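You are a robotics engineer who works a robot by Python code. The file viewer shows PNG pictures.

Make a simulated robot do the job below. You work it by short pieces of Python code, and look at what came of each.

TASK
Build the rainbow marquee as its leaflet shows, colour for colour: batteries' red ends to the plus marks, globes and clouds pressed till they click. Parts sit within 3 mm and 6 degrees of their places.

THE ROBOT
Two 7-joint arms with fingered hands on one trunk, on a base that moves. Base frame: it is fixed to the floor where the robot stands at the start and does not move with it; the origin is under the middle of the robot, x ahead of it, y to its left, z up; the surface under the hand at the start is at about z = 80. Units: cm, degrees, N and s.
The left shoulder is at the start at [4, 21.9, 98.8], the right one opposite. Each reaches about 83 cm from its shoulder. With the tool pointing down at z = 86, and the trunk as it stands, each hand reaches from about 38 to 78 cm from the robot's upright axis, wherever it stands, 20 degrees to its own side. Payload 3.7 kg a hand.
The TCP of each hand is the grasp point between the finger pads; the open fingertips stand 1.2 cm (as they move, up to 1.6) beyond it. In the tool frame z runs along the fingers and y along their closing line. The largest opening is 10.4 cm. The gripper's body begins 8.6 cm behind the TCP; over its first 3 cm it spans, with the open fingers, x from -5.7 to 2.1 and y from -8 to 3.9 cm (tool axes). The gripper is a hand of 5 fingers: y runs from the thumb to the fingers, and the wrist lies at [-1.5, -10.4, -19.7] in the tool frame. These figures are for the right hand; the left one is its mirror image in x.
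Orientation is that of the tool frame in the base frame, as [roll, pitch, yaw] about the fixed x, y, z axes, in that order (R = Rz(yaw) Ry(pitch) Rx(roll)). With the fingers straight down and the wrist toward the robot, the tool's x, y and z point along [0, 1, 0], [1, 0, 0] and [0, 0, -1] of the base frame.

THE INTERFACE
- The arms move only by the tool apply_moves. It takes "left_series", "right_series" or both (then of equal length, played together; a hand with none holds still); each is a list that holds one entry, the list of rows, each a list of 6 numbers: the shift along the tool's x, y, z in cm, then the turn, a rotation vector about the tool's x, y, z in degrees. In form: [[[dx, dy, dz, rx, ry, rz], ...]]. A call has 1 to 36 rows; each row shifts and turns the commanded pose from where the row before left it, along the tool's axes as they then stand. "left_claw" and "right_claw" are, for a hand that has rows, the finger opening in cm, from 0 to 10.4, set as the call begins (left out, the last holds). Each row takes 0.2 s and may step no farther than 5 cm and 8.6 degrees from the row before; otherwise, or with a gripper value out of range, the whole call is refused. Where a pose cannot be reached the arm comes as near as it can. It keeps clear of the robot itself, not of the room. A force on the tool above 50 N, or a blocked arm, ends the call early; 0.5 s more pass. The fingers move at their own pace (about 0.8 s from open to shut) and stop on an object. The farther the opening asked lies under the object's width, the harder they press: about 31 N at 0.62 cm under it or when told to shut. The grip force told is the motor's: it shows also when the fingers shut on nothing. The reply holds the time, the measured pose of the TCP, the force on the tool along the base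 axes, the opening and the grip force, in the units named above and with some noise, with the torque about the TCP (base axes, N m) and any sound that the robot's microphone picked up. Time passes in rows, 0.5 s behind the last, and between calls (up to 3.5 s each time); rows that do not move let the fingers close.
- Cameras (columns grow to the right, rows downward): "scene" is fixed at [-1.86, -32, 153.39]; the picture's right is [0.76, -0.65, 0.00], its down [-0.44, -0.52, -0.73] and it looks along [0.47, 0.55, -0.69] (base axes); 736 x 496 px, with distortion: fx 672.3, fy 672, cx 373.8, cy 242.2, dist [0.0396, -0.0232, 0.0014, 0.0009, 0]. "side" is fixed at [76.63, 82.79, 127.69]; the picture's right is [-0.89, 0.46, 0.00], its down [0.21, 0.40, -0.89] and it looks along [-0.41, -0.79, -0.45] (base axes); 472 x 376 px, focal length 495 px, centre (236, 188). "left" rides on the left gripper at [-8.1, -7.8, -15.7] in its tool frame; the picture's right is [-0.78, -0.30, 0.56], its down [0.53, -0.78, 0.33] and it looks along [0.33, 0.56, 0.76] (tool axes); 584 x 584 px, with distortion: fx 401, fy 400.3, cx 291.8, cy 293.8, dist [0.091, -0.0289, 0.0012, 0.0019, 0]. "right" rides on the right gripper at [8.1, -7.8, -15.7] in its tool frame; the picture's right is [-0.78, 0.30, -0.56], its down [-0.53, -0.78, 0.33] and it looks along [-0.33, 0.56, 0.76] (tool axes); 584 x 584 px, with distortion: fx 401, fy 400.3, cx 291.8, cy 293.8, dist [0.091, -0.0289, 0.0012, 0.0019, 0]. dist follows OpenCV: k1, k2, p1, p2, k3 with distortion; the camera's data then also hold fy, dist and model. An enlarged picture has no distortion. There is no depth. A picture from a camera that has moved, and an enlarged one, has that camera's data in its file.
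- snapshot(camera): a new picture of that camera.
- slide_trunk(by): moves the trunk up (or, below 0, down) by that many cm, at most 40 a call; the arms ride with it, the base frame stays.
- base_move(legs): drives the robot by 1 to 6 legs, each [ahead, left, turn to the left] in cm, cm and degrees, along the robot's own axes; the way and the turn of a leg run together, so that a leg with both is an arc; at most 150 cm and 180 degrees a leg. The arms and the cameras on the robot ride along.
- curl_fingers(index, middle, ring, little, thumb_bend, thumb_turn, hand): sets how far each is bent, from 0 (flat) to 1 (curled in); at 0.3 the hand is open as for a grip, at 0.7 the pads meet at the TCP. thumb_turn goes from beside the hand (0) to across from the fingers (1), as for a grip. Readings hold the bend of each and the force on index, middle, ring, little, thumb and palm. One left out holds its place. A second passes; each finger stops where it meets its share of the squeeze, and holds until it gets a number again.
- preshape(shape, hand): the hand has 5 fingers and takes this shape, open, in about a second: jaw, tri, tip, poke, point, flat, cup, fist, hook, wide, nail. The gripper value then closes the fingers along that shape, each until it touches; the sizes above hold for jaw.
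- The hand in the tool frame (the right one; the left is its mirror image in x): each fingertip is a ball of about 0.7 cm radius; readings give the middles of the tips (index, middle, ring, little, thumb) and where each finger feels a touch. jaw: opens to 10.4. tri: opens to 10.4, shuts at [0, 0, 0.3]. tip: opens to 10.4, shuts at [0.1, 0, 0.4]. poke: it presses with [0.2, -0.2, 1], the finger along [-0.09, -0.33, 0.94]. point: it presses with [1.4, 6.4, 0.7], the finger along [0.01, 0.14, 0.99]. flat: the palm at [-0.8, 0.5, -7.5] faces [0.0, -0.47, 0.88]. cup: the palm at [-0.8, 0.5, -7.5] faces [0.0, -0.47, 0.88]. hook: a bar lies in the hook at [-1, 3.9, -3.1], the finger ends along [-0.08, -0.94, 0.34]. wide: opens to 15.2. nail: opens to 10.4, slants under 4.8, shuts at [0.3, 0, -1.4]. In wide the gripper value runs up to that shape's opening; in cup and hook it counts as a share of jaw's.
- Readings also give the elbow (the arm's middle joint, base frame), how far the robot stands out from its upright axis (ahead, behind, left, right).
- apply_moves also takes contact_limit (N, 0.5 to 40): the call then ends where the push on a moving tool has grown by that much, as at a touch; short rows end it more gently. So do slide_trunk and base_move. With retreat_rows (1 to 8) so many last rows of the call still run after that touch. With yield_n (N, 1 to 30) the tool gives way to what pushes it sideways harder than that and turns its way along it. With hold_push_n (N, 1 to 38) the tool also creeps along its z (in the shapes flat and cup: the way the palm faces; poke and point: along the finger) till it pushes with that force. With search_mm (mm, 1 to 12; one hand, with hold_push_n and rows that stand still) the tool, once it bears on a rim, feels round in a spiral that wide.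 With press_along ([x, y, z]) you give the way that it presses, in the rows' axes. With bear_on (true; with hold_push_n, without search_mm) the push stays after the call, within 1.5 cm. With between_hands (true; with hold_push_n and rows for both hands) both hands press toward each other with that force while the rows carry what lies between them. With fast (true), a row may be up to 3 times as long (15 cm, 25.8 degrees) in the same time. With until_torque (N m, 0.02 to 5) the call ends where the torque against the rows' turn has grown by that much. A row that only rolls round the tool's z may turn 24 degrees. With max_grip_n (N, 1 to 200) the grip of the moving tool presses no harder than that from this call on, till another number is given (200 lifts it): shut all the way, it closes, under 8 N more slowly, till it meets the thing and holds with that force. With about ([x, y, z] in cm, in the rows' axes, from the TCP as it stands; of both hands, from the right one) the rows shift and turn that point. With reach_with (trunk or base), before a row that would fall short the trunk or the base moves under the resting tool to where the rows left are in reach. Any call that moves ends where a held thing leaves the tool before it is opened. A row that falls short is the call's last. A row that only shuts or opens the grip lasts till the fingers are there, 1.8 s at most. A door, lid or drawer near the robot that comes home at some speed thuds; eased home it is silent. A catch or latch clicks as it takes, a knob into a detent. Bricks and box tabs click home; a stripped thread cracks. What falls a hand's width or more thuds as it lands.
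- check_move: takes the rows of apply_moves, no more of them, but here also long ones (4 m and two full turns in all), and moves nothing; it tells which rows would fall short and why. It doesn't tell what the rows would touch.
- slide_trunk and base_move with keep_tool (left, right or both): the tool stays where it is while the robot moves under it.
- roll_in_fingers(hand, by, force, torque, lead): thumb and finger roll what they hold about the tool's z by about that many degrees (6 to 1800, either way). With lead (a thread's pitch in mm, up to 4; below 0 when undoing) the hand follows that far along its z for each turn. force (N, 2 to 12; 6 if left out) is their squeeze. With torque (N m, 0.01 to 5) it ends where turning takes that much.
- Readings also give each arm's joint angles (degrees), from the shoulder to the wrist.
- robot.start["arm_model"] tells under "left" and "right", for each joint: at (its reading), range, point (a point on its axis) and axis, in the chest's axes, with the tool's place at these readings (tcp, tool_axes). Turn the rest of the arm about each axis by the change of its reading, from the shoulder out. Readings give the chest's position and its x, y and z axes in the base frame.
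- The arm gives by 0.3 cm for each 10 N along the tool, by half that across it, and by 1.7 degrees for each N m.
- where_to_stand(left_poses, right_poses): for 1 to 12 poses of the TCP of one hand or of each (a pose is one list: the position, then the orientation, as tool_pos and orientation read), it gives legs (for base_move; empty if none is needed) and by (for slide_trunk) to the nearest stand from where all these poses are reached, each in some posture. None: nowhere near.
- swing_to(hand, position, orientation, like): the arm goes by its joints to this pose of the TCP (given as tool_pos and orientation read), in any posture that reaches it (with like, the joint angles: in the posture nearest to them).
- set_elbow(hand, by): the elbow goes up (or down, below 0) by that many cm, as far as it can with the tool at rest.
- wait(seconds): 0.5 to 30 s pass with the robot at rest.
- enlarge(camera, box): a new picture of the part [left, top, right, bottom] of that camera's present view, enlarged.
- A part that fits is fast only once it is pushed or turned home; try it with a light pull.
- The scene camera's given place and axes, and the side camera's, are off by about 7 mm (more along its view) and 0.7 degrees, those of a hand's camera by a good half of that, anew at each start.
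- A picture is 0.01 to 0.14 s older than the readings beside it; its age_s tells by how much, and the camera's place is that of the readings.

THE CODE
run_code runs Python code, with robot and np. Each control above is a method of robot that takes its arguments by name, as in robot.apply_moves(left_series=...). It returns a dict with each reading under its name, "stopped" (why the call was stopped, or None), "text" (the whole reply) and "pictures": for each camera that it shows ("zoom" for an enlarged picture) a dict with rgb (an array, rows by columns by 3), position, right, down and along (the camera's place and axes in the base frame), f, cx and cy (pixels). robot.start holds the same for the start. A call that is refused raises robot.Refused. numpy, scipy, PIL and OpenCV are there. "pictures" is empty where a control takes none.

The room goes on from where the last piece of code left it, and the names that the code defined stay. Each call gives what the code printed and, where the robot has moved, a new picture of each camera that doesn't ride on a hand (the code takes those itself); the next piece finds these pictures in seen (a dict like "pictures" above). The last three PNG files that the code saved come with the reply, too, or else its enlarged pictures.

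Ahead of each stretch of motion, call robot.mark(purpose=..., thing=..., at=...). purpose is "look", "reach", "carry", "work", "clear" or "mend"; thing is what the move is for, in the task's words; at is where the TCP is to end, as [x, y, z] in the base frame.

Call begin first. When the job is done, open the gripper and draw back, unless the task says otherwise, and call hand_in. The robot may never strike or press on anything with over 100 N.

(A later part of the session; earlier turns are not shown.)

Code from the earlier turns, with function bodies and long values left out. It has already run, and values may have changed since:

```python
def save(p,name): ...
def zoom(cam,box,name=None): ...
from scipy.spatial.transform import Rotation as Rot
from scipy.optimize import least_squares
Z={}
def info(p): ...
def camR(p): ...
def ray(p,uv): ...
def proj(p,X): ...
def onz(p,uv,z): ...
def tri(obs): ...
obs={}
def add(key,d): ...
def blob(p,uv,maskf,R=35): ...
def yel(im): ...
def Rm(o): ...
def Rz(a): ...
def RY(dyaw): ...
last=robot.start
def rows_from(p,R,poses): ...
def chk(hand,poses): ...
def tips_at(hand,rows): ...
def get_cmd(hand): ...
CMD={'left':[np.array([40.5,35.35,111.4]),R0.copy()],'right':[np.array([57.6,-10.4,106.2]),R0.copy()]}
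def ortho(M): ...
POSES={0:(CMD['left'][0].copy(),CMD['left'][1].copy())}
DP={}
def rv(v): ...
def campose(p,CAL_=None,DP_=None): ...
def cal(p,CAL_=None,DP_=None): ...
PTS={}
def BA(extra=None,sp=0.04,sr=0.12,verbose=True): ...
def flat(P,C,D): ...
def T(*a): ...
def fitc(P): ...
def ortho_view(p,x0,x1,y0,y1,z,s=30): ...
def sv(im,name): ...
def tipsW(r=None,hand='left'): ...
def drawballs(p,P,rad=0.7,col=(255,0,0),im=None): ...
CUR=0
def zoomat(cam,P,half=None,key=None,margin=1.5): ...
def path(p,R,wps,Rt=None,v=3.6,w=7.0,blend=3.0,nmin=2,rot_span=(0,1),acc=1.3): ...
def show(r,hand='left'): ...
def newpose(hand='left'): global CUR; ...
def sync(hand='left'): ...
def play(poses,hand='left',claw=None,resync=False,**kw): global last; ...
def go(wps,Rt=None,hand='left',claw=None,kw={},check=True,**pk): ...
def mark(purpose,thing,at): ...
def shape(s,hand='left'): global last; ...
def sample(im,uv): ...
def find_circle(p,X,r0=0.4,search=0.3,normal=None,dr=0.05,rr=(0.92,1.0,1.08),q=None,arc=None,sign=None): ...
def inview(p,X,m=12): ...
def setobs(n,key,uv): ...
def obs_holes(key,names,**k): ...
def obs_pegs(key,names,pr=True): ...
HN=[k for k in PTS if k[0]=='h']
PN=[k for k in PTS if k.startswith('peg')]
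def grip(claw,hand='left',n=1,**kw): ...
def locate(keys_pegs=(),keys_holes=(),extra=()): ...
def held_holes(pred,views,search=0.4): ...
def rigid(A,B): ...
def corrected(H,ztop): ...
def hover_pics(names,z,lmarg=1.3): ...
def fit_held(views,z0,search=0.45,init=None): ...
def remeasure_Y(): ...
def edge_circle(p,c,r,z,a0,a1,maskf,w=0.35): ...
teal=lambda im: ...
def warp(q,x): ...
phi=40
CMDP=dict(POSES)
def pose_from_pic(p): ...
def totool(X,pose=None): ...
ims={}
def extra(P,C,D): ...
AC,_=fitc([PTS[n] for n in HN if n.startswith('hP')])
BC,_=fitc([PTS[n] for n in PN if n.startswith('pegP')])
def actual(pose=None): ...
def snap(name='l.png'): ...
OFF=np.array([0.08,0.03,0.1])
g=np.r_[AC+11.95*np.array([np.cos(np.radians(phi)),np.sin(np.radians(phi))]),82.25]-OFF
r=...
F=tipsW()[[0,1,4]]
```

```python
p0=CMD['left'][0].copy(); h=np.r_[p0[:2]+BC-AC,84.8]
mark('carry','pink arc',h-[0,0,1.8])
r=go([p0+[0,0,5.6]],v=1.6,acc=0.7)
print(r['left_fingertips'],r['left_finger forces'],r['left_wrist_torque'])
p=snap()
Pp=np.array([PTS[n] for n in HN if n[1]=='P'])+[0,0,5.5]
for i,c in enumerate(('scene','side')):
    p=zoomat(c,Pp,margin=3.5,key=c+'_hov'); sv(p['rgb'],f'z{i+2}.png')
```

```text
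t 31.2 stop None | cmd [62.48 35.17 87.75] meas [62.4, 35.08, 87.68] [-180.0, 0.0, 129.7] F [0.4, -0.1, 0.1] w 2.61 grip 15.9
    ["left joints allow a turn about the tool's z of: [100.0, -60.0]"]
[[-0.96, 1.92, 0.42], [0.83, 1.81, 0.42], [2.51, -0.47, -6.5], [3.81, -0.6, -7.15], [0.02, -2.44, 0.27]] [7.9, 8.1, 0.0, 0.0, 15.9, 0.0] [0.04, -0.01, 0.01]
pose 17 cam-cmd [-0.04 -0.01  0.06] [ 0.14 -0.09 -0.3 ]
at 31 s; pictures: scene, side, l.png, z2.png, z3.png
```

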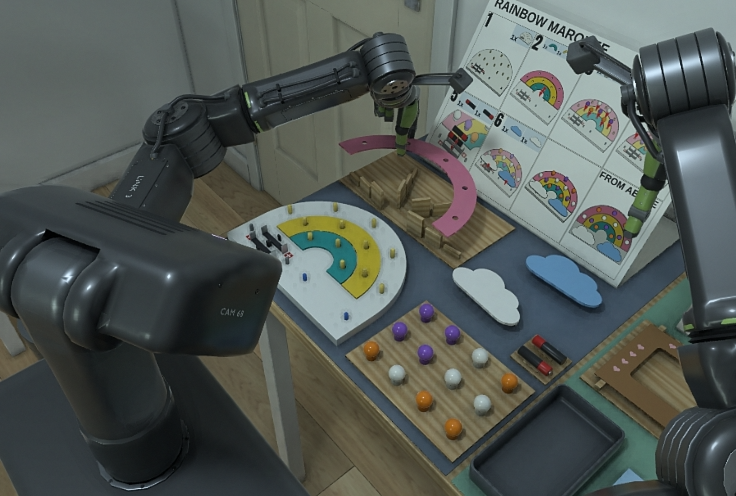

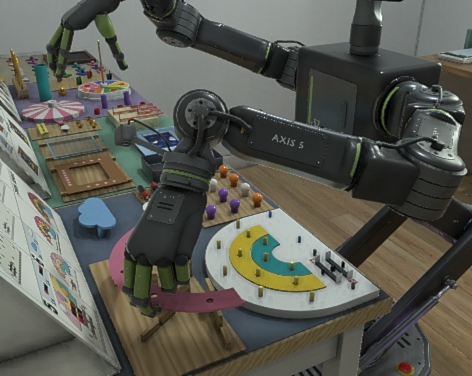

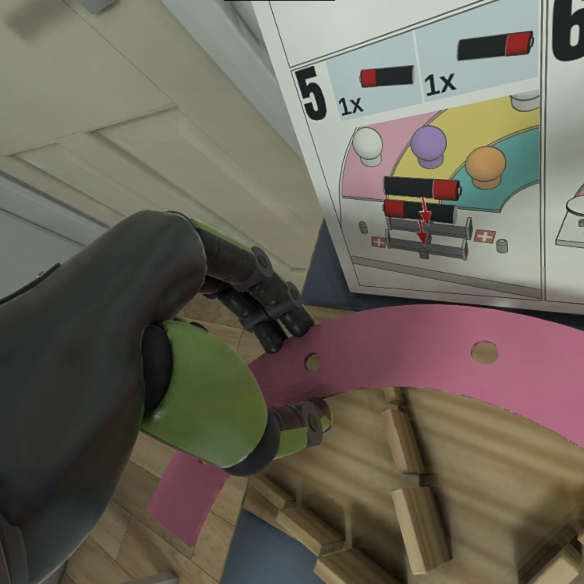

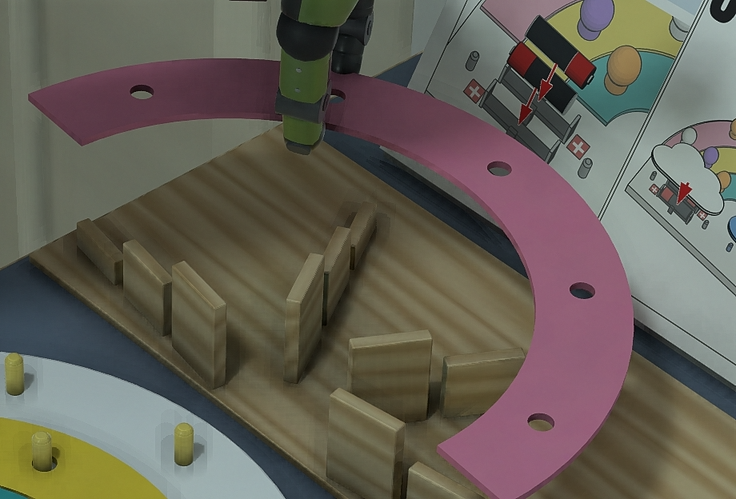

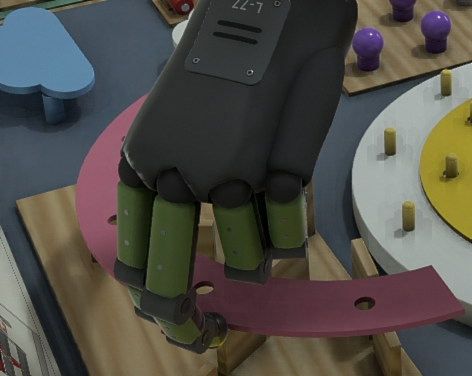

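```python
lp=snap(None); Z[f'l{CUR}_raw']=lp
def fit_manual(O,names,z0=85):
    M={n:np.r_[PTS['peg'+n][:2],z0] for n in names}; c=np.mean(list(M.values()),0)
    pl_=lambda x,n:(M[n]-c)@rv(x[3:]).T+c+x[:3]
    def res(x):
        out=[]
        for n,k,uv in O:
            q=cal(Z[k]); X=pl_(x,n); out+=list((proj(q,X)[0]-uv)/q['f']*np.linalg.norm(X-q['position']))
        return np.array(out)
    s=least_squares(res,np.zeros(6)); print(s.x,np.abs(s.fun).max())
    H={n:pl_(s.x,n) for n in names}; print(H); return H,s.x
PK=['P1','P2','P3','P4','P5']
H,x=fit_manual([('P1','scene_hov',(142,91)),('P3','scene_hov',(499,168)),('P4','scene_hov',(582,290)),('P5','scene_hov',(541,421)),('P1','side_hov',(365,303)),('P2','side_hov',(204,288)),('P2',f'l{CUR}_raw',(313,361)),('P3',f'l{CUR}_raw',(484,352))],PK)
```

```text
pose 17 cam-cmd [-0.04 -0.01  0.06] [ 0.14 -0.09 -0.3 ]
[15.28  0.07  2.38  2.16  1.6  -2.93] 0.10034031959207787
{'P1': array([57.24, 39.05, 87.91]), 'P2': array([62.9 , 34.43, 87.58]), 'P3': array([64.76, 27.37, 87.26]), 'P4': array([62.12, 20.56, 87.07]), 'P5': array([55.99, 16.6 , 87.08])}
at 31 s; pictures: none, as the robot has not moved
```

```python
p1,Q1=corrected(H,84.1); p1=p1+[0.05,0,0]; print(p1)
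r=go([np.r_[p1[:2],87.6],p1],Q1,v=2.6,blend=2.5,acc=0.9,rot_span=(0,0.7))
print(r['left_fingertips'],r['left_finger forces'])
p=snap()
P=hover_pics(PK,84.1)
sv(Z['scene_hov']['rgb'],'z2.png'); sv(Z['side_hov']['rgb'],'z3.png')
```

```text
rot [-2.16 -1.6   2.93] res [[0.0, 0.0, 0.0], [0.0, 0.0, 0.0], [0.0, 0.0, 0.0], [0.0, 0.0, 0.0], [0.0, 0.0, 0.0]]
[46.85 35.19 84.23]
t 33.5 stop None | cmd [46.85 35.19 84.23] meas [46.95, 35.07, 84.25] [-179.6, 2.6, 132.8] F [0.3, -1.1, 0.2] w 2.57 grip 15.7
    ["left joints allow a turn about the tool's z of: [230.0, -100.0]"]
[[-0.96, 1.92, 0.42], [0.83, 1.81, 0.42], [2.47, -0.41, -6.65], [3.81, -0.6, -7.15], [-0.03, -2.46, 0.29]] [7.7, 8.3, 0.0, 0.0, 16.2, 0.0]
pose 18 cam-cmd [0.08 0.   0.05] [-0.07  0.27 -0.09]
at 34 s; pictures: scene, side, l.png, z2.png, z3.png
```

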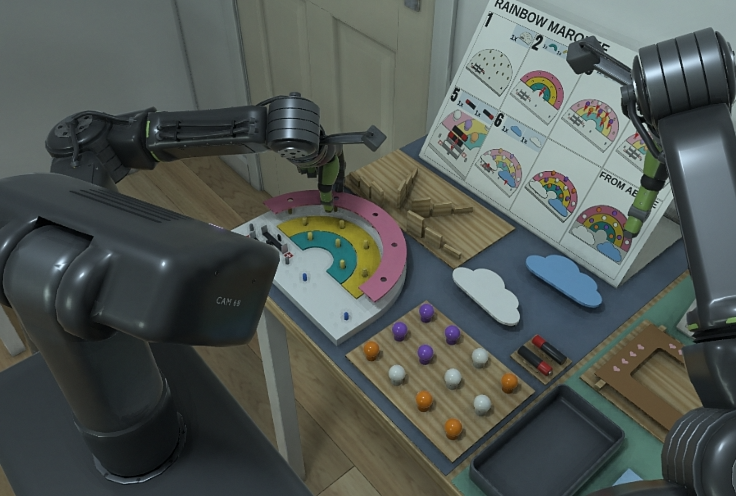

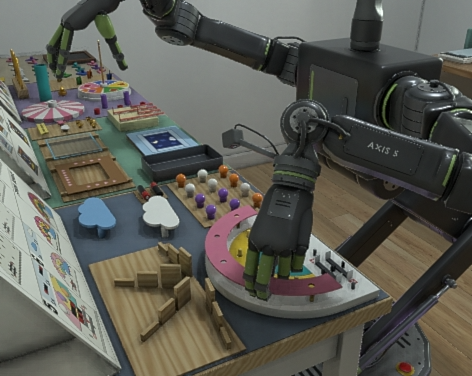

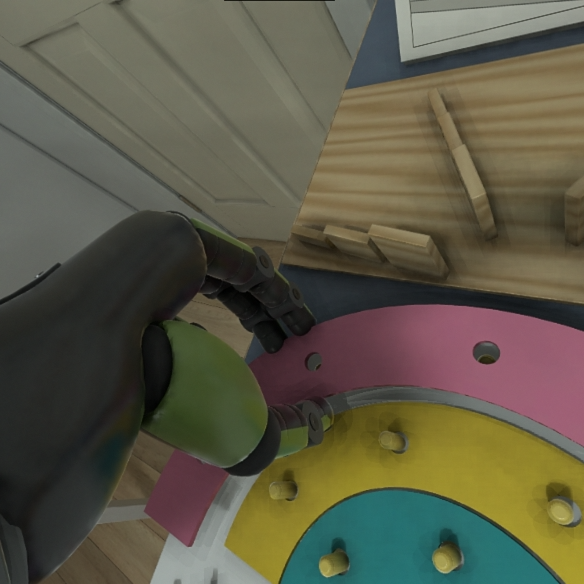

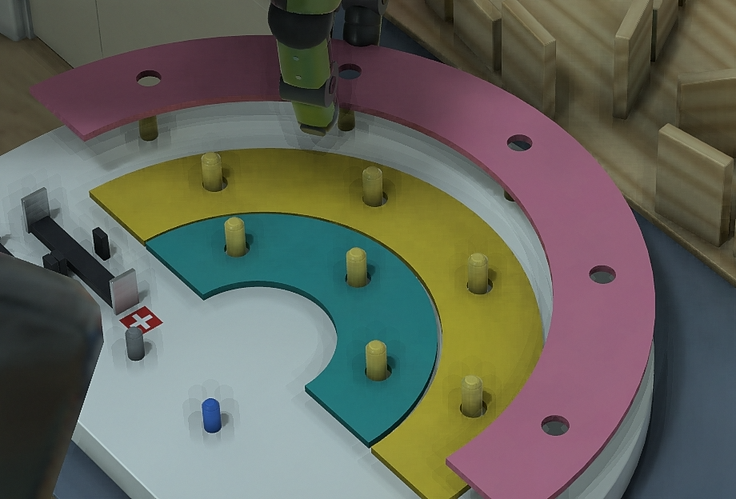

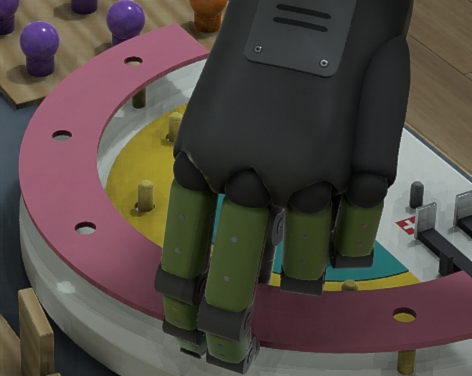

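```python
VP=dict(P1=['scene_hov','side_hov'],P2=['scene_hov'],P3=['scene_hov','side_hov'],P4=['scene_hov','side_hov'],P5=['scene_hov','side_hov'])
H,x=fit_manual([('P1','scene_hov',(148,77)),('P2','scene_hov',(350,71)),('P3','scene_hov',(519,142)),('P4','scene_hov',(602,274)),('P5','scene_hov',(555,425)),('P1','side_hov',(405,314)),('P3','side_hov',(85,228)),('P4','side_hov',(62,135)),('P5','side_hov',(134,61))],PK,84.1)
H=fit_held(VP,84.1,search=0.15,init=x)
```

```text
[ 0.23 -0.05  0.02  0.6   1.27  0.05] 0.05233919438627349
{'P1': array([41.59, 38.75, 84.32]), 'P2': array([47.48, 34.43, 84.15]), 'P3': array([49.71, 27.47, 84.02]), 'P4': array([47.43, 20.53, 84.  ]), 'P5': array([41.52, 16.25, 84.09])}
   P1 scene_hov 6.8 [-0.01 -0.01]
   P1 side_hov 6.8 [-0.01  0.01]
   P2 scene_hov 5.8 [-0.02  0.  ]
   P3 scene_hov 9.7 [-0.    0.01]
   P3 side_hov 8.4 [-0.   -0.01]
   P4 scene_hov 9.7 [0. 0.]
   P4 side_hov 8.2 [ 0. -0.]
   P5 scene_hov 10.0 [ 0.01 -0.  ]
   P5 side_hov 7.8 [0. 0.]
fit [ 0.23 -0.06  0.02  0.54  1.18  0.09]
P1 [41.58 38.73 84.3 ] peg-hole [-0.22  0.07]
P2 [47.48 34.42 84.14] peg-hole [-0.22  0.06]
P3 [49.71 27.46 84.03] peg-hole [-0.23  0.05]
P4 [47.44 20.51 84.01] peg-hole [-0.24  0.06]
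P5 [41.53 16.23 84.09] peg-hole [-0.25  0.07]
at 34 s; pictures: z1.png
```

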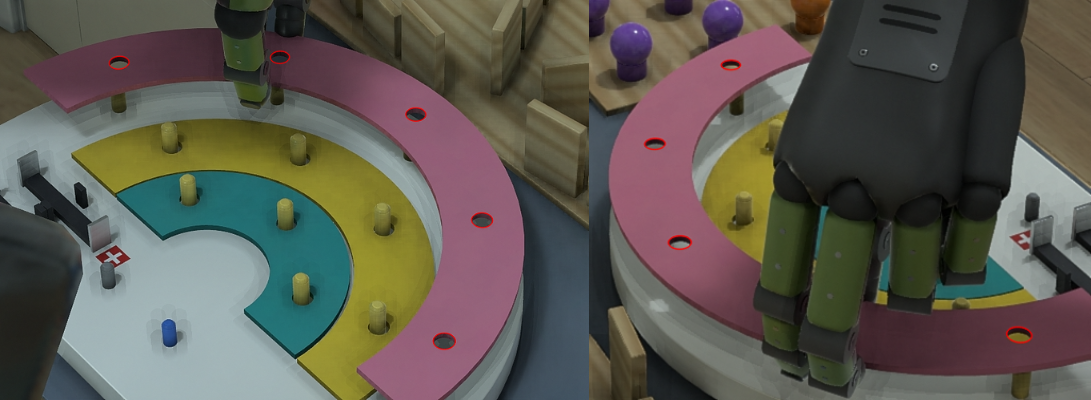

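```python
p1,Q1=corrected(H,83.62); p1=p1+[0.04,0,0]; print(p1)
p0,Q0=CMD['left']
r=play([((p0+p1)/2+[0,0,0.1],Q1),(p1,Q1)])
snap(None); P=hover_pics(PK,83.6)
H=fit_held(VP,83.62,search=0.3)
```

```text
rot [-0.54 -1.18 -0.09] res [[0.0, 0.0, 0.0], [0.0, 0.0, 0.0], [0.0, 0.0, 0.0], [0.0, 0.0, -0.0], [0.0, 0.0, 0.0]]
[46.66 35.25 83.69]
t 34.4 stop None | cmd [46.66 35.25 83.69] meas [46.73, 35.15, 83.67] [179.8, 3.8, 132.9] F [-0.3, 0.2, -0.6] w 2.57 grip 15.8
    ["left joints allow a turn about the tool's z of: [230.0, -100.0]"]
pose 19 cam-cmd [ 0.14 -0.09  0.17] [0.06 0.22 0.07]
   P1 scene_hov 7.0 [-0.01 -0.  ]
   P1 side_hov 7.3 [-0.01  0.01]
   P2 scene_hov 6.5 [-0.01 -0.  ]
   P3 scene_hov 9.8 [-0.01  0.  ]
   P3 side_hov 8.8 [-0.01 -0.01]
   P4 scene_hov 10.0 [-0.  0.]
   P4 side_hov 8.7 [-0.  0.]
   P5 scene_hov 10.2 [0.01 0.  ]
   P5 side_hov 9.2 [ 0. -0.]
fit [ 0.04  0.04 -0.01  0.06 -0.    0.13]
P1 [41.38 38.83 83.62] peg-hole [-0.01 -0.04]
P2 [47.28 34.52 83.62] peg-hole [-0.02 -0.05]
P3 [49.52 27.57 83.61] peg-hole [-0.04 -0.05]
P4 [47.25 20.62 83.6 ] peg-hole [-0.06 -0.05]
P5 [41.34 16.33 83.6 ] peg-hole [-0.07 -0.04]
at 34 s; pictures: scene, side, z1.png
```

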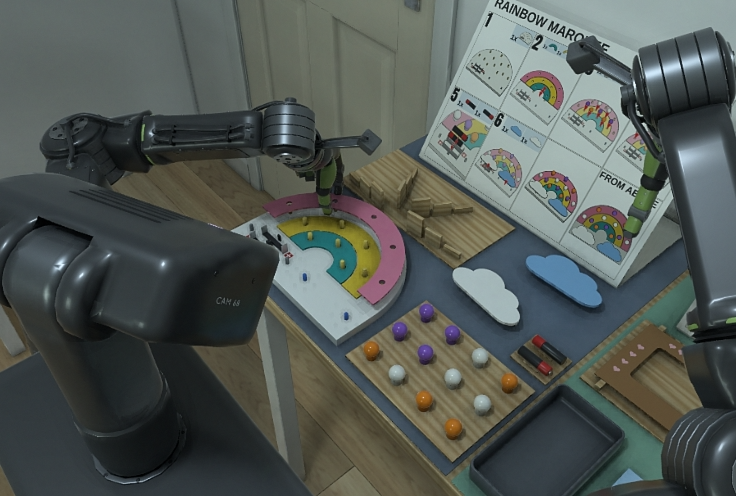

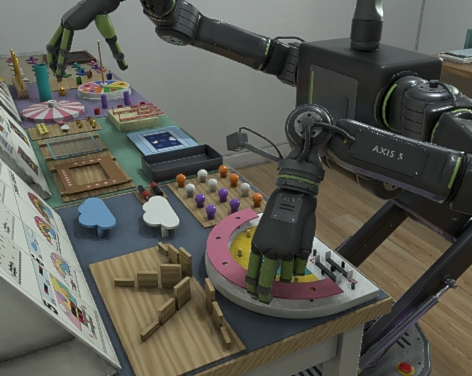

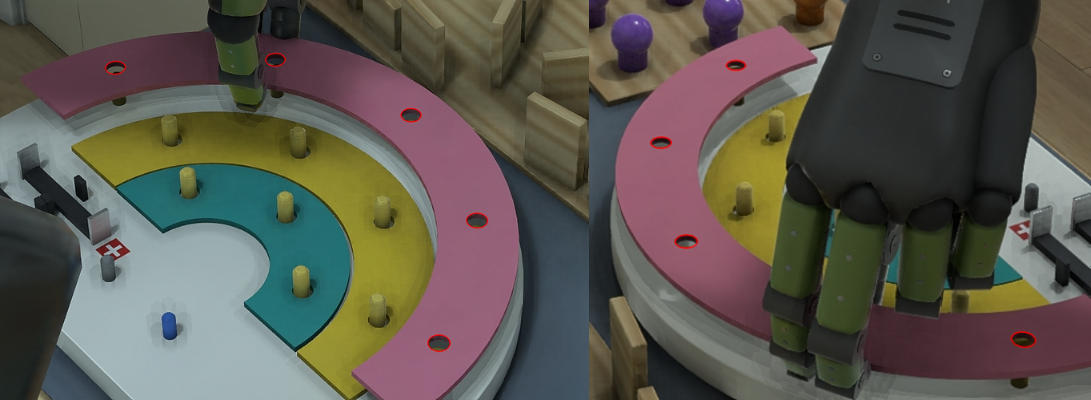

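```python
p0,Q0=CMD['left']; p1=p0+[0,-0.03,0]
poses=[(p1-[0,0,d],Q0) for d in (0.25,0.5,0.72,0.88)]
mark('carry','pink arc',poses[-1][0])
r=play(poses,contact_limit=4)
print(r['left_fingertips'],r['left_finger forces'])
p=snap()
P=hover_pics(PK,83.0)
sv(Z['scene_hov']['rgb'],'z2.png'); sv(Z['side_hov']['rgb'],'z3.png')
```

```text
t 35.7 stop stopped in row 4 (left hand): the force on the tool changed by as much as was asked; the commanded pose now lies on the row's line, as far along as the tool got | cmd [46.68 35.21 83.34] meas [46.7, 35.22, 83.49] [179.9, 3.8, 132.9] F [-0.3, 0.0, 2.3] w 2.57 grip 15.9
    ["left joints allow a turn about the tool's z of: [230.0, -100.0]", "stopped in row 4 (left hand): the force on the tool changed by as much as was asked; the commanded pose now lies on the row's line, as far along as the tool got"]
[[-0.96, 1.92, 0.42], [0.83, 1.81, 0.42], [2.47, -0.41, -6.65], [3.81, -0.6, -7.15], [-0.25, -2.4, 0.21]] [9.2, 7.7, 0.0, 0.0, 17.0, 0.0]
pose 20 cam-cmd [-0.09 -0.06  0.23] [-0.12  0.32  0.1 ]
at 36 s; pictures: scene, side, l.png, z2.png, z3.png
```

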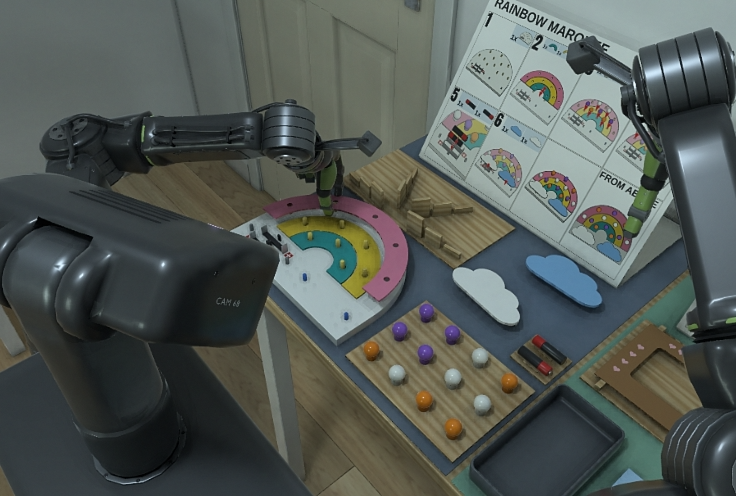

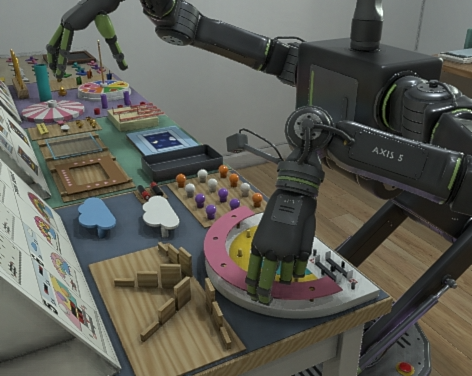

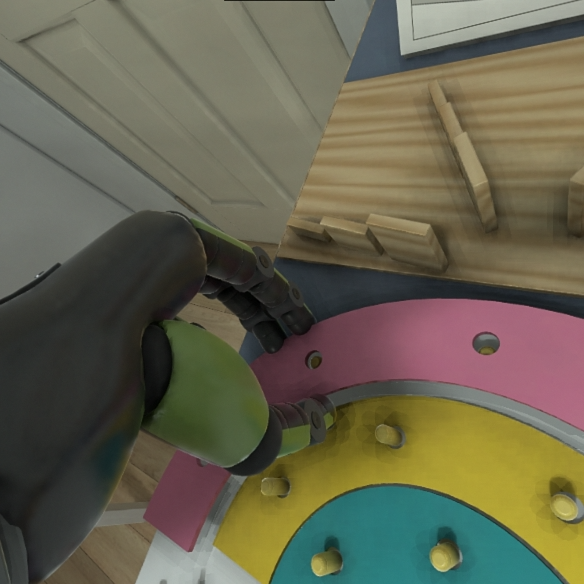

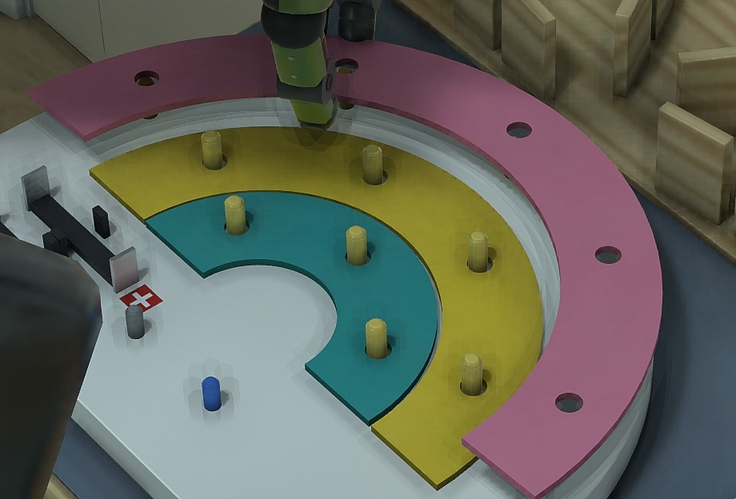

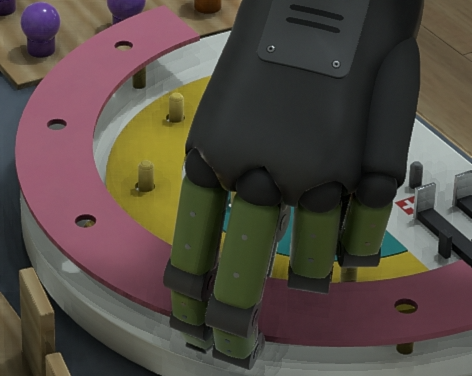

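```python
H,x=fit_manual([('P1','scene_hov',(147,77)),('P2','scene_hov',(346,65)),('P3','scene_hov',(519,129)),('P4','scene_hov',(608,254)),('P5','scene_hov',(569,402)),('P1','side_hov',(406,305)),('P3','side_hov',(85,220)),('P4','side_hov',(56,124)),('P5','side_hov',(123,44))],PK,83.4)
H=fit_held(VP,83.4,search=0.15,init=x)
print(r['text'])
```

```text
[ 0.33 -0.09  0.22 -1.08  1.91  2.03] 0.029342218836255433
{'P1': array([41.3 , 38.57, 83.55]), 'P2': array([47.34, 34.45, 83.43]), 'P3': array([49.81, 27.57, 83.48]), 'P4': array([47.78, 20.56, 83.69]), 'P5': array([42.01, 16.08, 83.97])}
   P1 scene_hov 7.6 [-0. -0.]
   P1 side_hov 7.3 [-0.01  0.  ]
   P2 scene_hov 6.4 [-0.01  0.  ]
   P3 scene_hov 9.7 [0. 0.]
   P3 side_hov 9.5 [-0.01 -0.  ]
   P4 scene_hov 9.9 [0. 0.]
   P4 side_hov 8.4 [ 0.01 -0.  ]
   P5 scene_hov 10.2 [ 0.01 -0.  ]
   P5 side_hov 7.8 [0. 0.]
fit [ 0.32 -0.08  0.2  -1.1   1.77  2.04]
P1 [41.29 38.57 83.51] peg-hole [0.08 0.23]
P2 [47.33 34.46 83.41] peg-hole [-0.07  0.02]
P3 [49.8  27.58 83.47] peg-hole [-0.32 -0.07]
P4 [47.77 20.57 83.67] peg-hole [-0.57  0.01]
P5 [42.01 16.09 83.93] peg-hole [-0.73  0.21]
time_s: 35.7
left_tool_pos: [46.7, 35.22, 83.49]
left_orientation: [179.9, 3.8, 132.9]
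left_ft_force: [-0.3, 0.0, 2.3]
left_wrist_torque: [-0.06, 0.03, 0.02]
left_width: 2.57
left_grip_force: 15.9
left_shape: tri
left_bend: [0.6, 0.61, 1.0, 1.0, 0.57, 1.0]
left_finger forces: [9.2, 7.7, 0.0, 0.0, 17.0, 0.0]
left_fingertips: [[-0.96, 1.92, 0.42], [0.83, 1.81, 0.42], [2.47, -0.41, -6.65], [3.81, -0.6, -7.15], [-0.25, -2.4, 0.21]]
left_touch: [[-1.04, 1.48, 0.43], [0.79, 1.4, 0.38], -, -, [-0.02, -1.89, 0.24]]
left_joint angles: [83.7, 69.2, -73.3, 119.6, 55.8, -97.3, 88.5]
left_elbow: [17.03, 51.06, 97.56]
right_tool_pos: [57.8, -10.3, 106.0]
right_orientation: [-179.8, 0.1, 90.0]
right_ft_force: [0.3, 0.0, 0.1]
right_wrist_torque: [-0.01, -0.03, 0.01]
right_width: 10.37
right_grip_force: 0.0
right_shape: jaw
right_bend: [0.3, 0.3, 0.3, 0.3, 0.3, 0.97]
right_finger forces: [0.0, 0.0, 0.0, 0.0, 0.1, 0.0]
right_fingertips: [[0.62, 5.81, 0.32], [-1.11, 5.9, 0.33], [-2.78, 5.9, 0.03], [-4.31, 5.75, -1.94], [0.05, -5.89, 0.15]]
right_joint angles: [110.3, 20.7, -68.5, 71.0, -110.0, 98.9, -134.3]
right_elbow: [32.27, -31.12, 109.68]
left joints allow a turn about the tool's z of: [230.0, -100.0]
trunk travel left (down, up): [-22.3, 24.8]
robot x, y, heading: [-0.32, -0.35, 0.2]
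stands out: [65.3, 42.8, 58.0, 39.0]
chest position: [0.14, 0.07, 98.68]
chest axes: [[1.0, 0.0, -0.0013], [0.0, 1.0, -0.001], [0.0013, 0.001, 1.0]]
stopped in row 4 (left hand): the force on the tool changed by as much as was asked; the commanded pose now lies on the row's line, as far along as the tool got
at 36 s; pictures: z1.png
```

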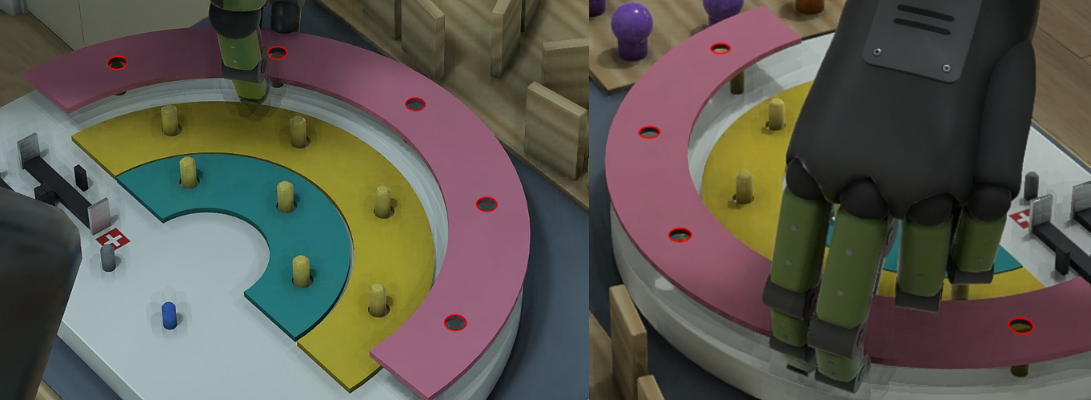

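```python
p0,Q0=CMD['left']
mark('mend','pink arc',p0+[0,0,0.3])
r=play([(p0+[0,0,0.3],Q0)])
print(r['left_fingertips'],r['left_finger forces'])
snap(None); P=hover_pics(PK,83.6)
H=fit_held(VP,83.6,search=0.5,init=np.r_[0.2,-0.05,0.1,-0.5,1,1])
```

```text
t 36.2 stop None | cmd [46.68 35.21 83.64] meas [46.52, 35.25, 83.56] [179.9, 3.7, 132.9] F [0.5, 0.1, -0.1] w 2.51 grip 16.0
    ["left joints allow a turn about the tool's z of: [230.0, -100.0]"]
[[-0.96, 1.92, 0.42], [0.83, 1.81, 0.42], [2.47, -0.41, -6.65], [3.81, -0.6, -7.15], [-0.1, -2.37, 0.28]] [8.6, 8.3, 0.0, 0.1, 17.0, 0.0]
pose 21 cam-cmd [-0.06  0.    0.25] [-0.04  0.27  0.07]
   P1 scene_hov 7.3 [ 0.   -0.01]
   P1 side_hov 7.1 [-0.01  0.01]
   P2 scene_hov 6.5 [-0.02  0.  ]
   P3 scene_hov 9.7 [-0.  0.]
   P3 side_hov 9.1 [-0. -0.]
   P4 scene_hov 10.0 [-0.  0.]
   P4 side_hov 8.7 [ 0. -0.]
   P5 scene_hov 10.4 [0.01 0.01]
   P5 side_hov 7.7 [-0.01 -0.  ]
fit [ 0.18  0.04  0.05 -0.33  0.96  1.56]
P1 [41.24 38.73 83.66] peg-hole [0.13 0.07]
P2 [47.24 34.56 83.58] peg-hole [ 0.01 -0.09]
P3 [49.66 27.67 83.58] peg-hole [-0.17 -0.15]
P4 [47.56 20.67 83.66] peg-hole [-0.37 -0.09]
P5 [41.76 16.23 83.78] peg-hole [-0.48  0.06]
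at 36 s; pictures: scene, side, z1.png
```

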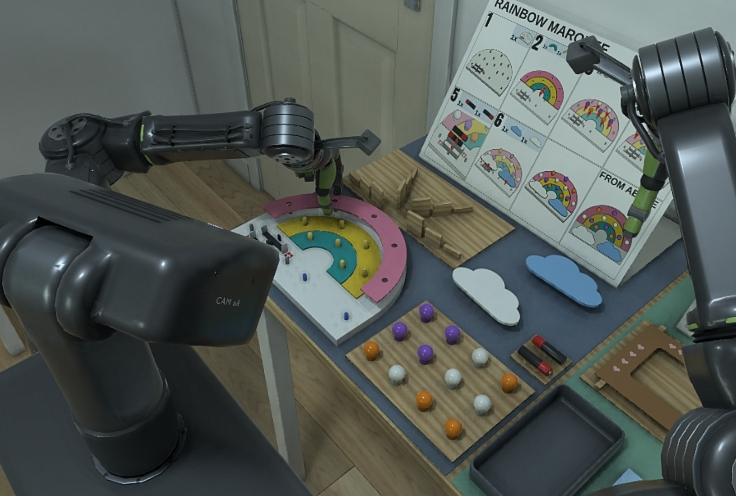

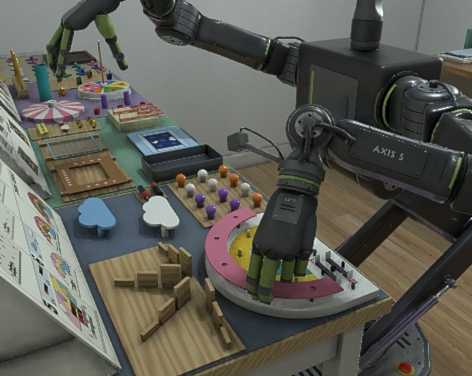

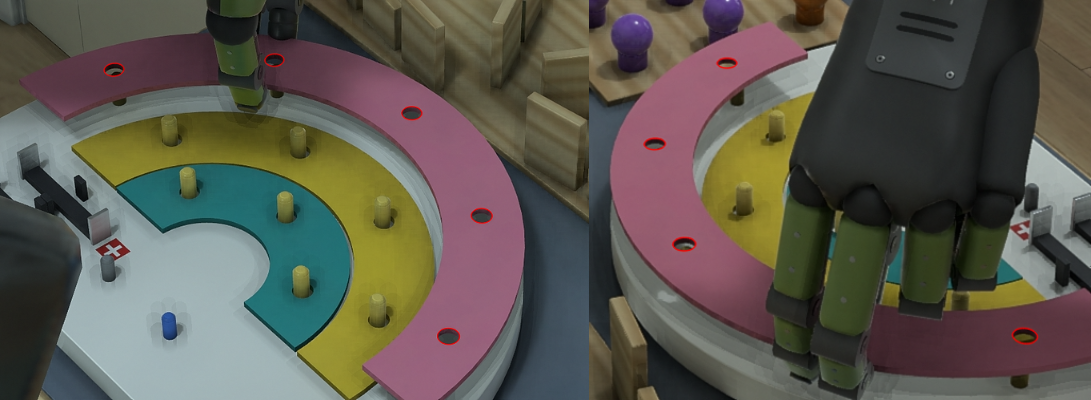

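```python
def corrected_xy(H,dz=0,keep=1.0):
    A=np.array([H[n] for n in H]); c=A.mean(0)
    B=np.array([np.r_[PTS['peg'+n][:2],c[2]+keep*(H[n][2]-c[2])+dz] for n in H])
    R,t=rigid(A,B); print('rot',Rot.from_matrix(R).as_rotvec(degrees=True))
    p,Q=CMD['left']; return R@p+t,R@Q
p1,Q1=corrected_xy(H,dz=-0.12,keep=0.6); print(p1)
r=play([(p1,Q1)])
print(r['left_fingertips'],r['left_finger forces'])
snap(None); P=hover_pics(PK,83.5)
H=fit_held(VP,83.5,search=0.3)
```

```text
rot [ 0.13 -0.38 -1.56]
[46.72 35.13 83.54]
t 36.9 stop None | cmd [46.72 35.13 83.54] meas [46.68, 35.13, 83.69] [179.3, 4.3, 131.3] F [-0.4, 0.3, 0.0] w 2.5 grip 16.0
    ["left joints allow a turn about the tool's z of: [230.0, -100.0]"]
[[-0.96, 1.92, 0.42], [0.73, 1.83, 0.34], [2.47, -0.41, -6.65], [3.81, -0.6, -7.15], [0.03, -2.39, 0.33]] [8.2, 9.0, 0.1, 0.0, 17.3, 0.1]
pose 22 cam-cmd [0.09 0.07 0.24] [-0.04 -0.15  0.14]
   P1 scene_hov 6.7 [-0.01 -0.  ]
   P1 side_hov 7.1 [-0.01  0.  ]
   P2 scene_hov 6.8 [-0.02 -0.  ]
   P3 scene_hov 9.7 [ 0.   -0.01]
   P3 side_hov 8.7 [-0.02  0.01]
   P4 scene_hov 10.2 [ 0.02 -0.  ]
   P4 side_hov 7.4 [ 0.02 -0.  ]
   P5 scene_hov 10.2 [0.04 0.01]
   P5 side_hov 5.7 [ 0.07 -0.  ]
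fit [-0.22  0.13  0.14 -0.48 -0.2  -1.87]
P1 [41.52 39.05 83.53] peg-hole [-0.15 -0.25]
P2 [47.27 34.53 83.59] peg-hole [-0.01 -0.06]
P3 [49.27 27.5  83.65] peg-hole [0.22 0.01]
P4 [46.76 20.64 83.7 ] peg-hole [ 0.44 -0.07]
P5 [40.7  16.56 83.72] peg-hole [ 0.58 -0.26]
at 37 s; pictures: scene, side, z1.png
```

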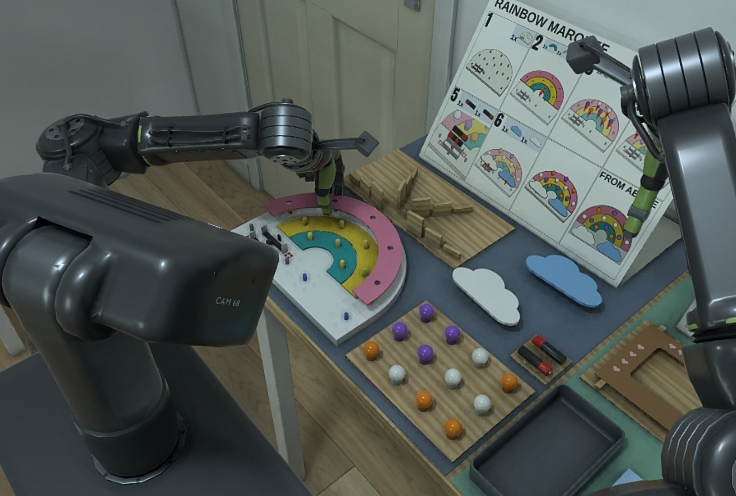

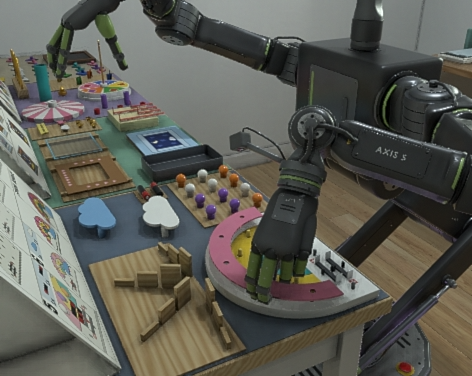

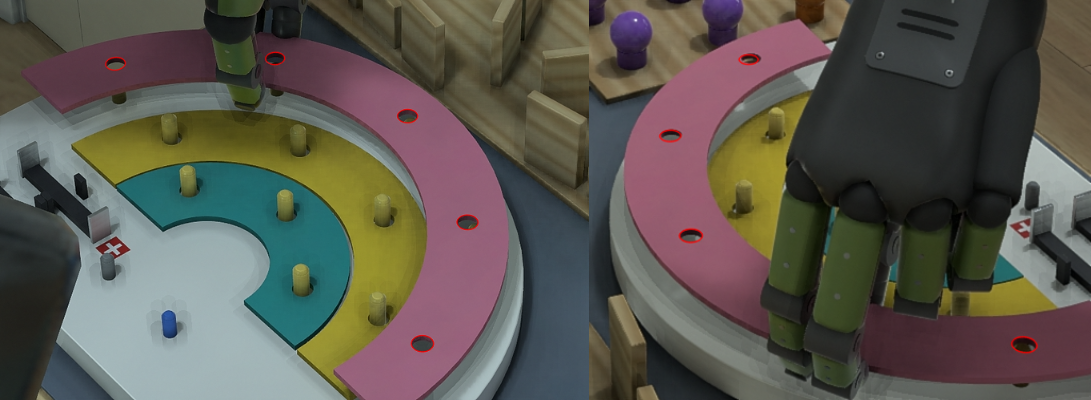

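```python
def wait(s):
    global last
    last=robot.wait(seconds=s); newpose(); show(last); print('   ',np.array(last['left_fingertips'])[[0,1,4]].tolist(),last['left_finger forces'],last.get('left_touch')); return last
r=wait(1.0)
snap(None); P=hover_pics(PK,83.5)
H=fit_held(VP,83.5,search=0.45,init=np.r_[-0.22,0.13,0.14,-0.48,-0.2,-1.87])
```

```text
t 37.9 stop None | cmd [46.72 35.13 83.54] meas [46.64, 35.08, 83.65] [179.3, 4.3, 131.3] F [-0.6, 0.3, -0.5] w 2.51 grip 15.9
    [[-0.96, 1.92, 0.42], [0.87, 1.81, 0.43], [0.03, -2.39, 0.33]] [8.9, 7.9, 0.0, 0.1, 16.9, 0.1] [[-0.97, 1.5, 0.39], [0.88, 1.43, 0.41], None, None, [-0.01, -1.88, 0.23]]
pose 23 cam-cmd [ 0.01 -0.07  0.27] [-0.17  0.01  0.13]
   P1 scene_hov 6.9 [-0. -0.]
   P1 side_hov 7.3 [-0.01 -0.  ]
   P2 scene_hov 6.8 [-0.01  0.01]
   P3 scene_hov 9.5 [0. 0.]
   P3 side_hov 8.7 [-0. -0.]
   P4 scene_hov 10.2 [ 0.01 -0.  ]
   P4 side_hov 8.3 [0.01 0.  ]
   P5 scene_hov 10.2 [ 0.02 -0.01]
   P5 side_hov 8.9 [0.02 0.01]
fit [-0.22  0.04  0.11 -0.71 -0.09 -1.63]
P1 [41.47 38.95 83.47] peg-hole [-0.1  -0.15]
P2 [47.23 34.46 83.53] peg-hole [0.03 0.01]
P3 [49.26 27.44 83.62] peg-hole [0.22 0.07]
P4 [46.78 20.57 83.7 ] peg-hole [0.42 0.01]
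P5 [40.74 16.46 83.75] peg-hole [ 0.54 -0.16]
at 38 s; pictures: scene, side, z1.png
```

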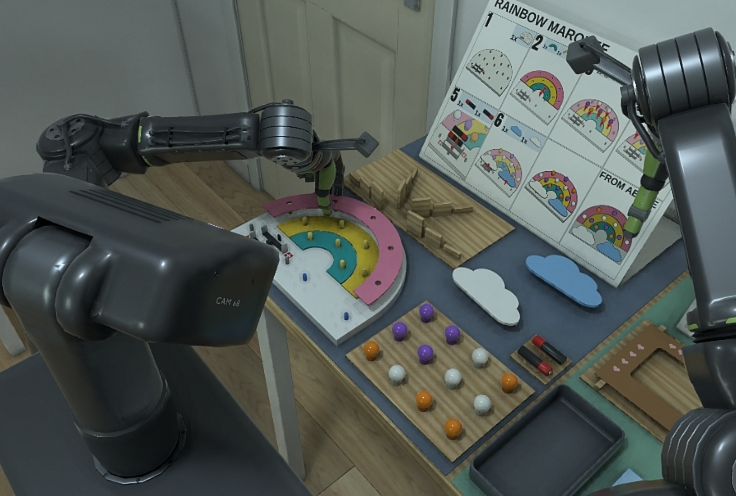

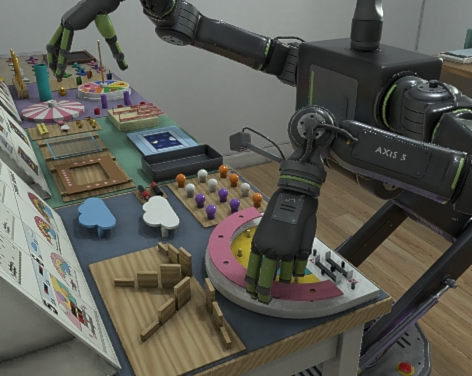

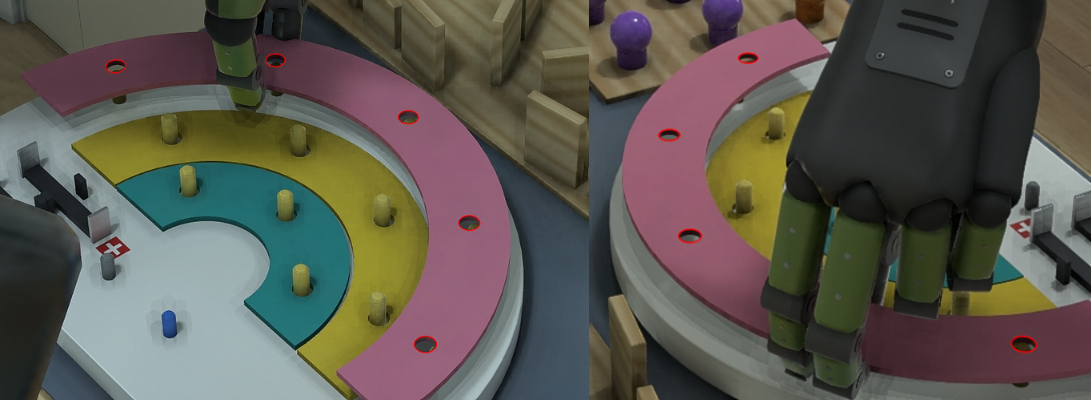

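```python
def turn_about(c,deg,shift=(0,0,0)):
    p,Q=CMD['left']; R=Rz(deg); return R@(p-c)+c+np.array(shift),R@Q
p1,Q1=turn_about(H['P2'],1.35,(0.02,0.01,0))
mark('mend','pink arc',p1-[0,0,0.6])
r=play([(p1,Q1),(p1-[0,0,0.1],Q1),(p1-[0,0,0.22],Q1)],contact_limit=2.5)
print(np.array(r['left_fingertips'])[[0,1,4]].tolist(),r['left_finger forces'])
snap(None); P=hover_pics(PK,83.4)
H=fit_held(VP,83.35,search=0.45,init=np.r_[0,0,0,-0.7,0,-0.3])
```

```text
t 38.8 stop None | cmd [46.72 35.13 83.32] meas [46.6, 35.14, 83.35] [179.5, 4.2, 132.3] F [0.1, -0.5, -0.2] w 2.51 grip 15.8
    ["left joints allow a turn about the tool's z of: [240.0, -110.0]"]
[[-0.96, 1.92, 0.42], [0.87, 1.81, 0.43], [0.03, -2.39, 0.33]] [8.9, 7.9, 0.0, 0.0, 16.8, 0.1]
pose 24 cam-cmd [-0.11 -0.01  0.06] [-0.13  0.11 -0.17]
   P1 scene_hov 7.9 [ 0. -0.]
   P1 side_hov 7.3 [-0.  0.]
   P2 scene_hov 6.9 [-0.01  0.  ]
   P3 scene_hov 9.8 [ 0.01 -0.01]
   P3 side_hov 8.6 [0.01 0.  ]
   P4 scene_hov 9.8 [0.01 0.  ]
   P4 side_hov 8.8 [0.01 0.  ]
   P5 scene_hov 10.1 [ 0.02 -0.  ]
   P5 side_hov 9.3 [0.02 0.  ]
fit [-0.03 -0.03  0.05 -0.78 -0.04 -0.17]
P1 [41.37 38.78 83.24] peg-hole [-0.    0.02]
P2 [47.24 34.44 83.3 ] peg-hole [0.01 0.04]
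P3 [49.45 27.47 83.4 ] peg-hole [0.03 0.04]
P4 [47.14 20.53 83.49] peg-hole [0.05 0.04]
P5 [41.21 16.28 83.55] peg-hole [0.07 0.02]
at 39 s; pictures: scene, side, z1.png
```

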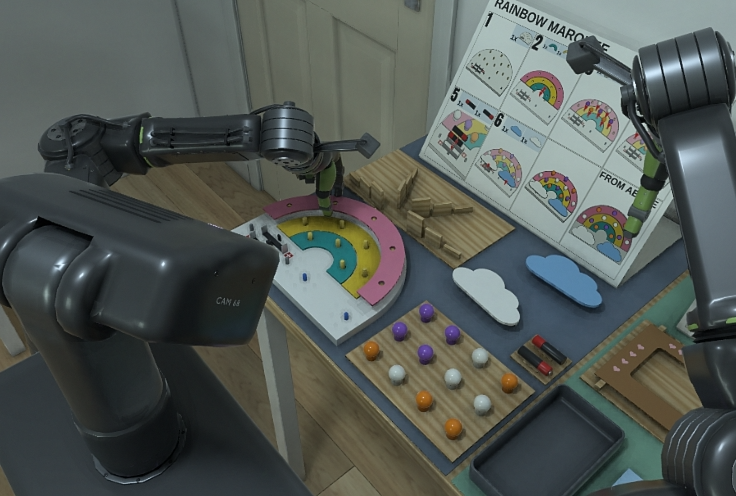

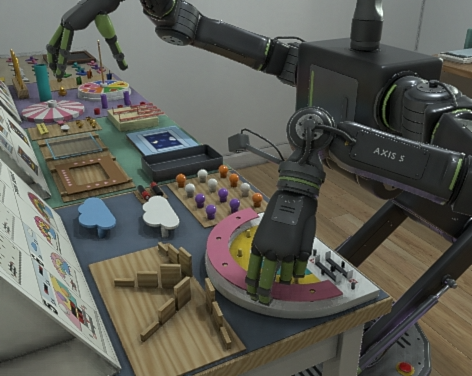

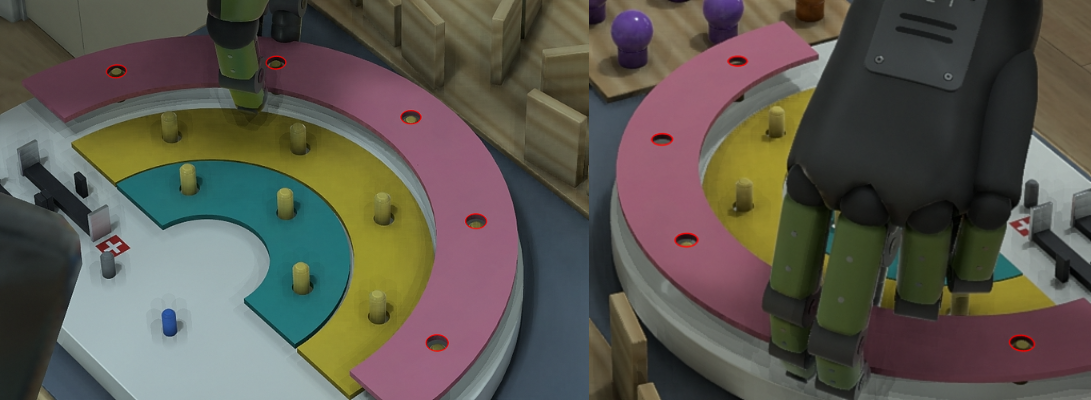

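```python
p0,Q0=CMD['left']; p1=p0+[0.02,0.02,0]; Q1=Rot.from_rotvec(np.radians([0.5,0,0])).as_matrix()@Q0
mark('carry','pink arc',p1-[0,0,0.5])
r=play([(p1-[0,0,0.13],Q0),(p1-[0,0,0.26],Q0),(p1-[0,0,0.39],Q1),(p1-[0,0,0.5],Q1)],contact_limit=2.5)
print(np.array(r['left_fingertips'])[[0,1,4]].tolist(),r['left_finger forces'])
snap(); P=hover_pics(PK,83.0)
sv(Z['scene_hov']['rgb'],'z2.png'); sv(Z['side_hov']['rgb'],'z3.png')
```

```text
t 40.4 stop stopped in row 4 (left hand): the force on the tool changed by as much as was asked; the commanded pose now lies on the row's line, as far along as the tool got | cmd [46.72 35.14 82.97] meas [46.73, 35.03, 82.98] [179.2, 3.6, 132.4] F [-0.5, 0.1, 0.8] w 2.51 grip 15.9
    ["left joints allow a turn about the tool's z of: [240.0, -110.0]", "stopped in row 4 (left hand): the force on the tool changed by as much as was asked; the commanded pose now lies on the row's line, as far along as the tool got"]
[[-0.96, 1.92, 0.42], [0.87, 1.81, 0.43], [0.02, -2.34, 0.3]] [9.0, 7.9, 0.0, 0.0, 18.2, 0.0]
pose 25 cam-cmd [ 0.13 -0.03  0.08] [ 0.01  0.18 -0.24]
at 40 s; pictures: scene, side, l.png, z2.png, z3.png
```

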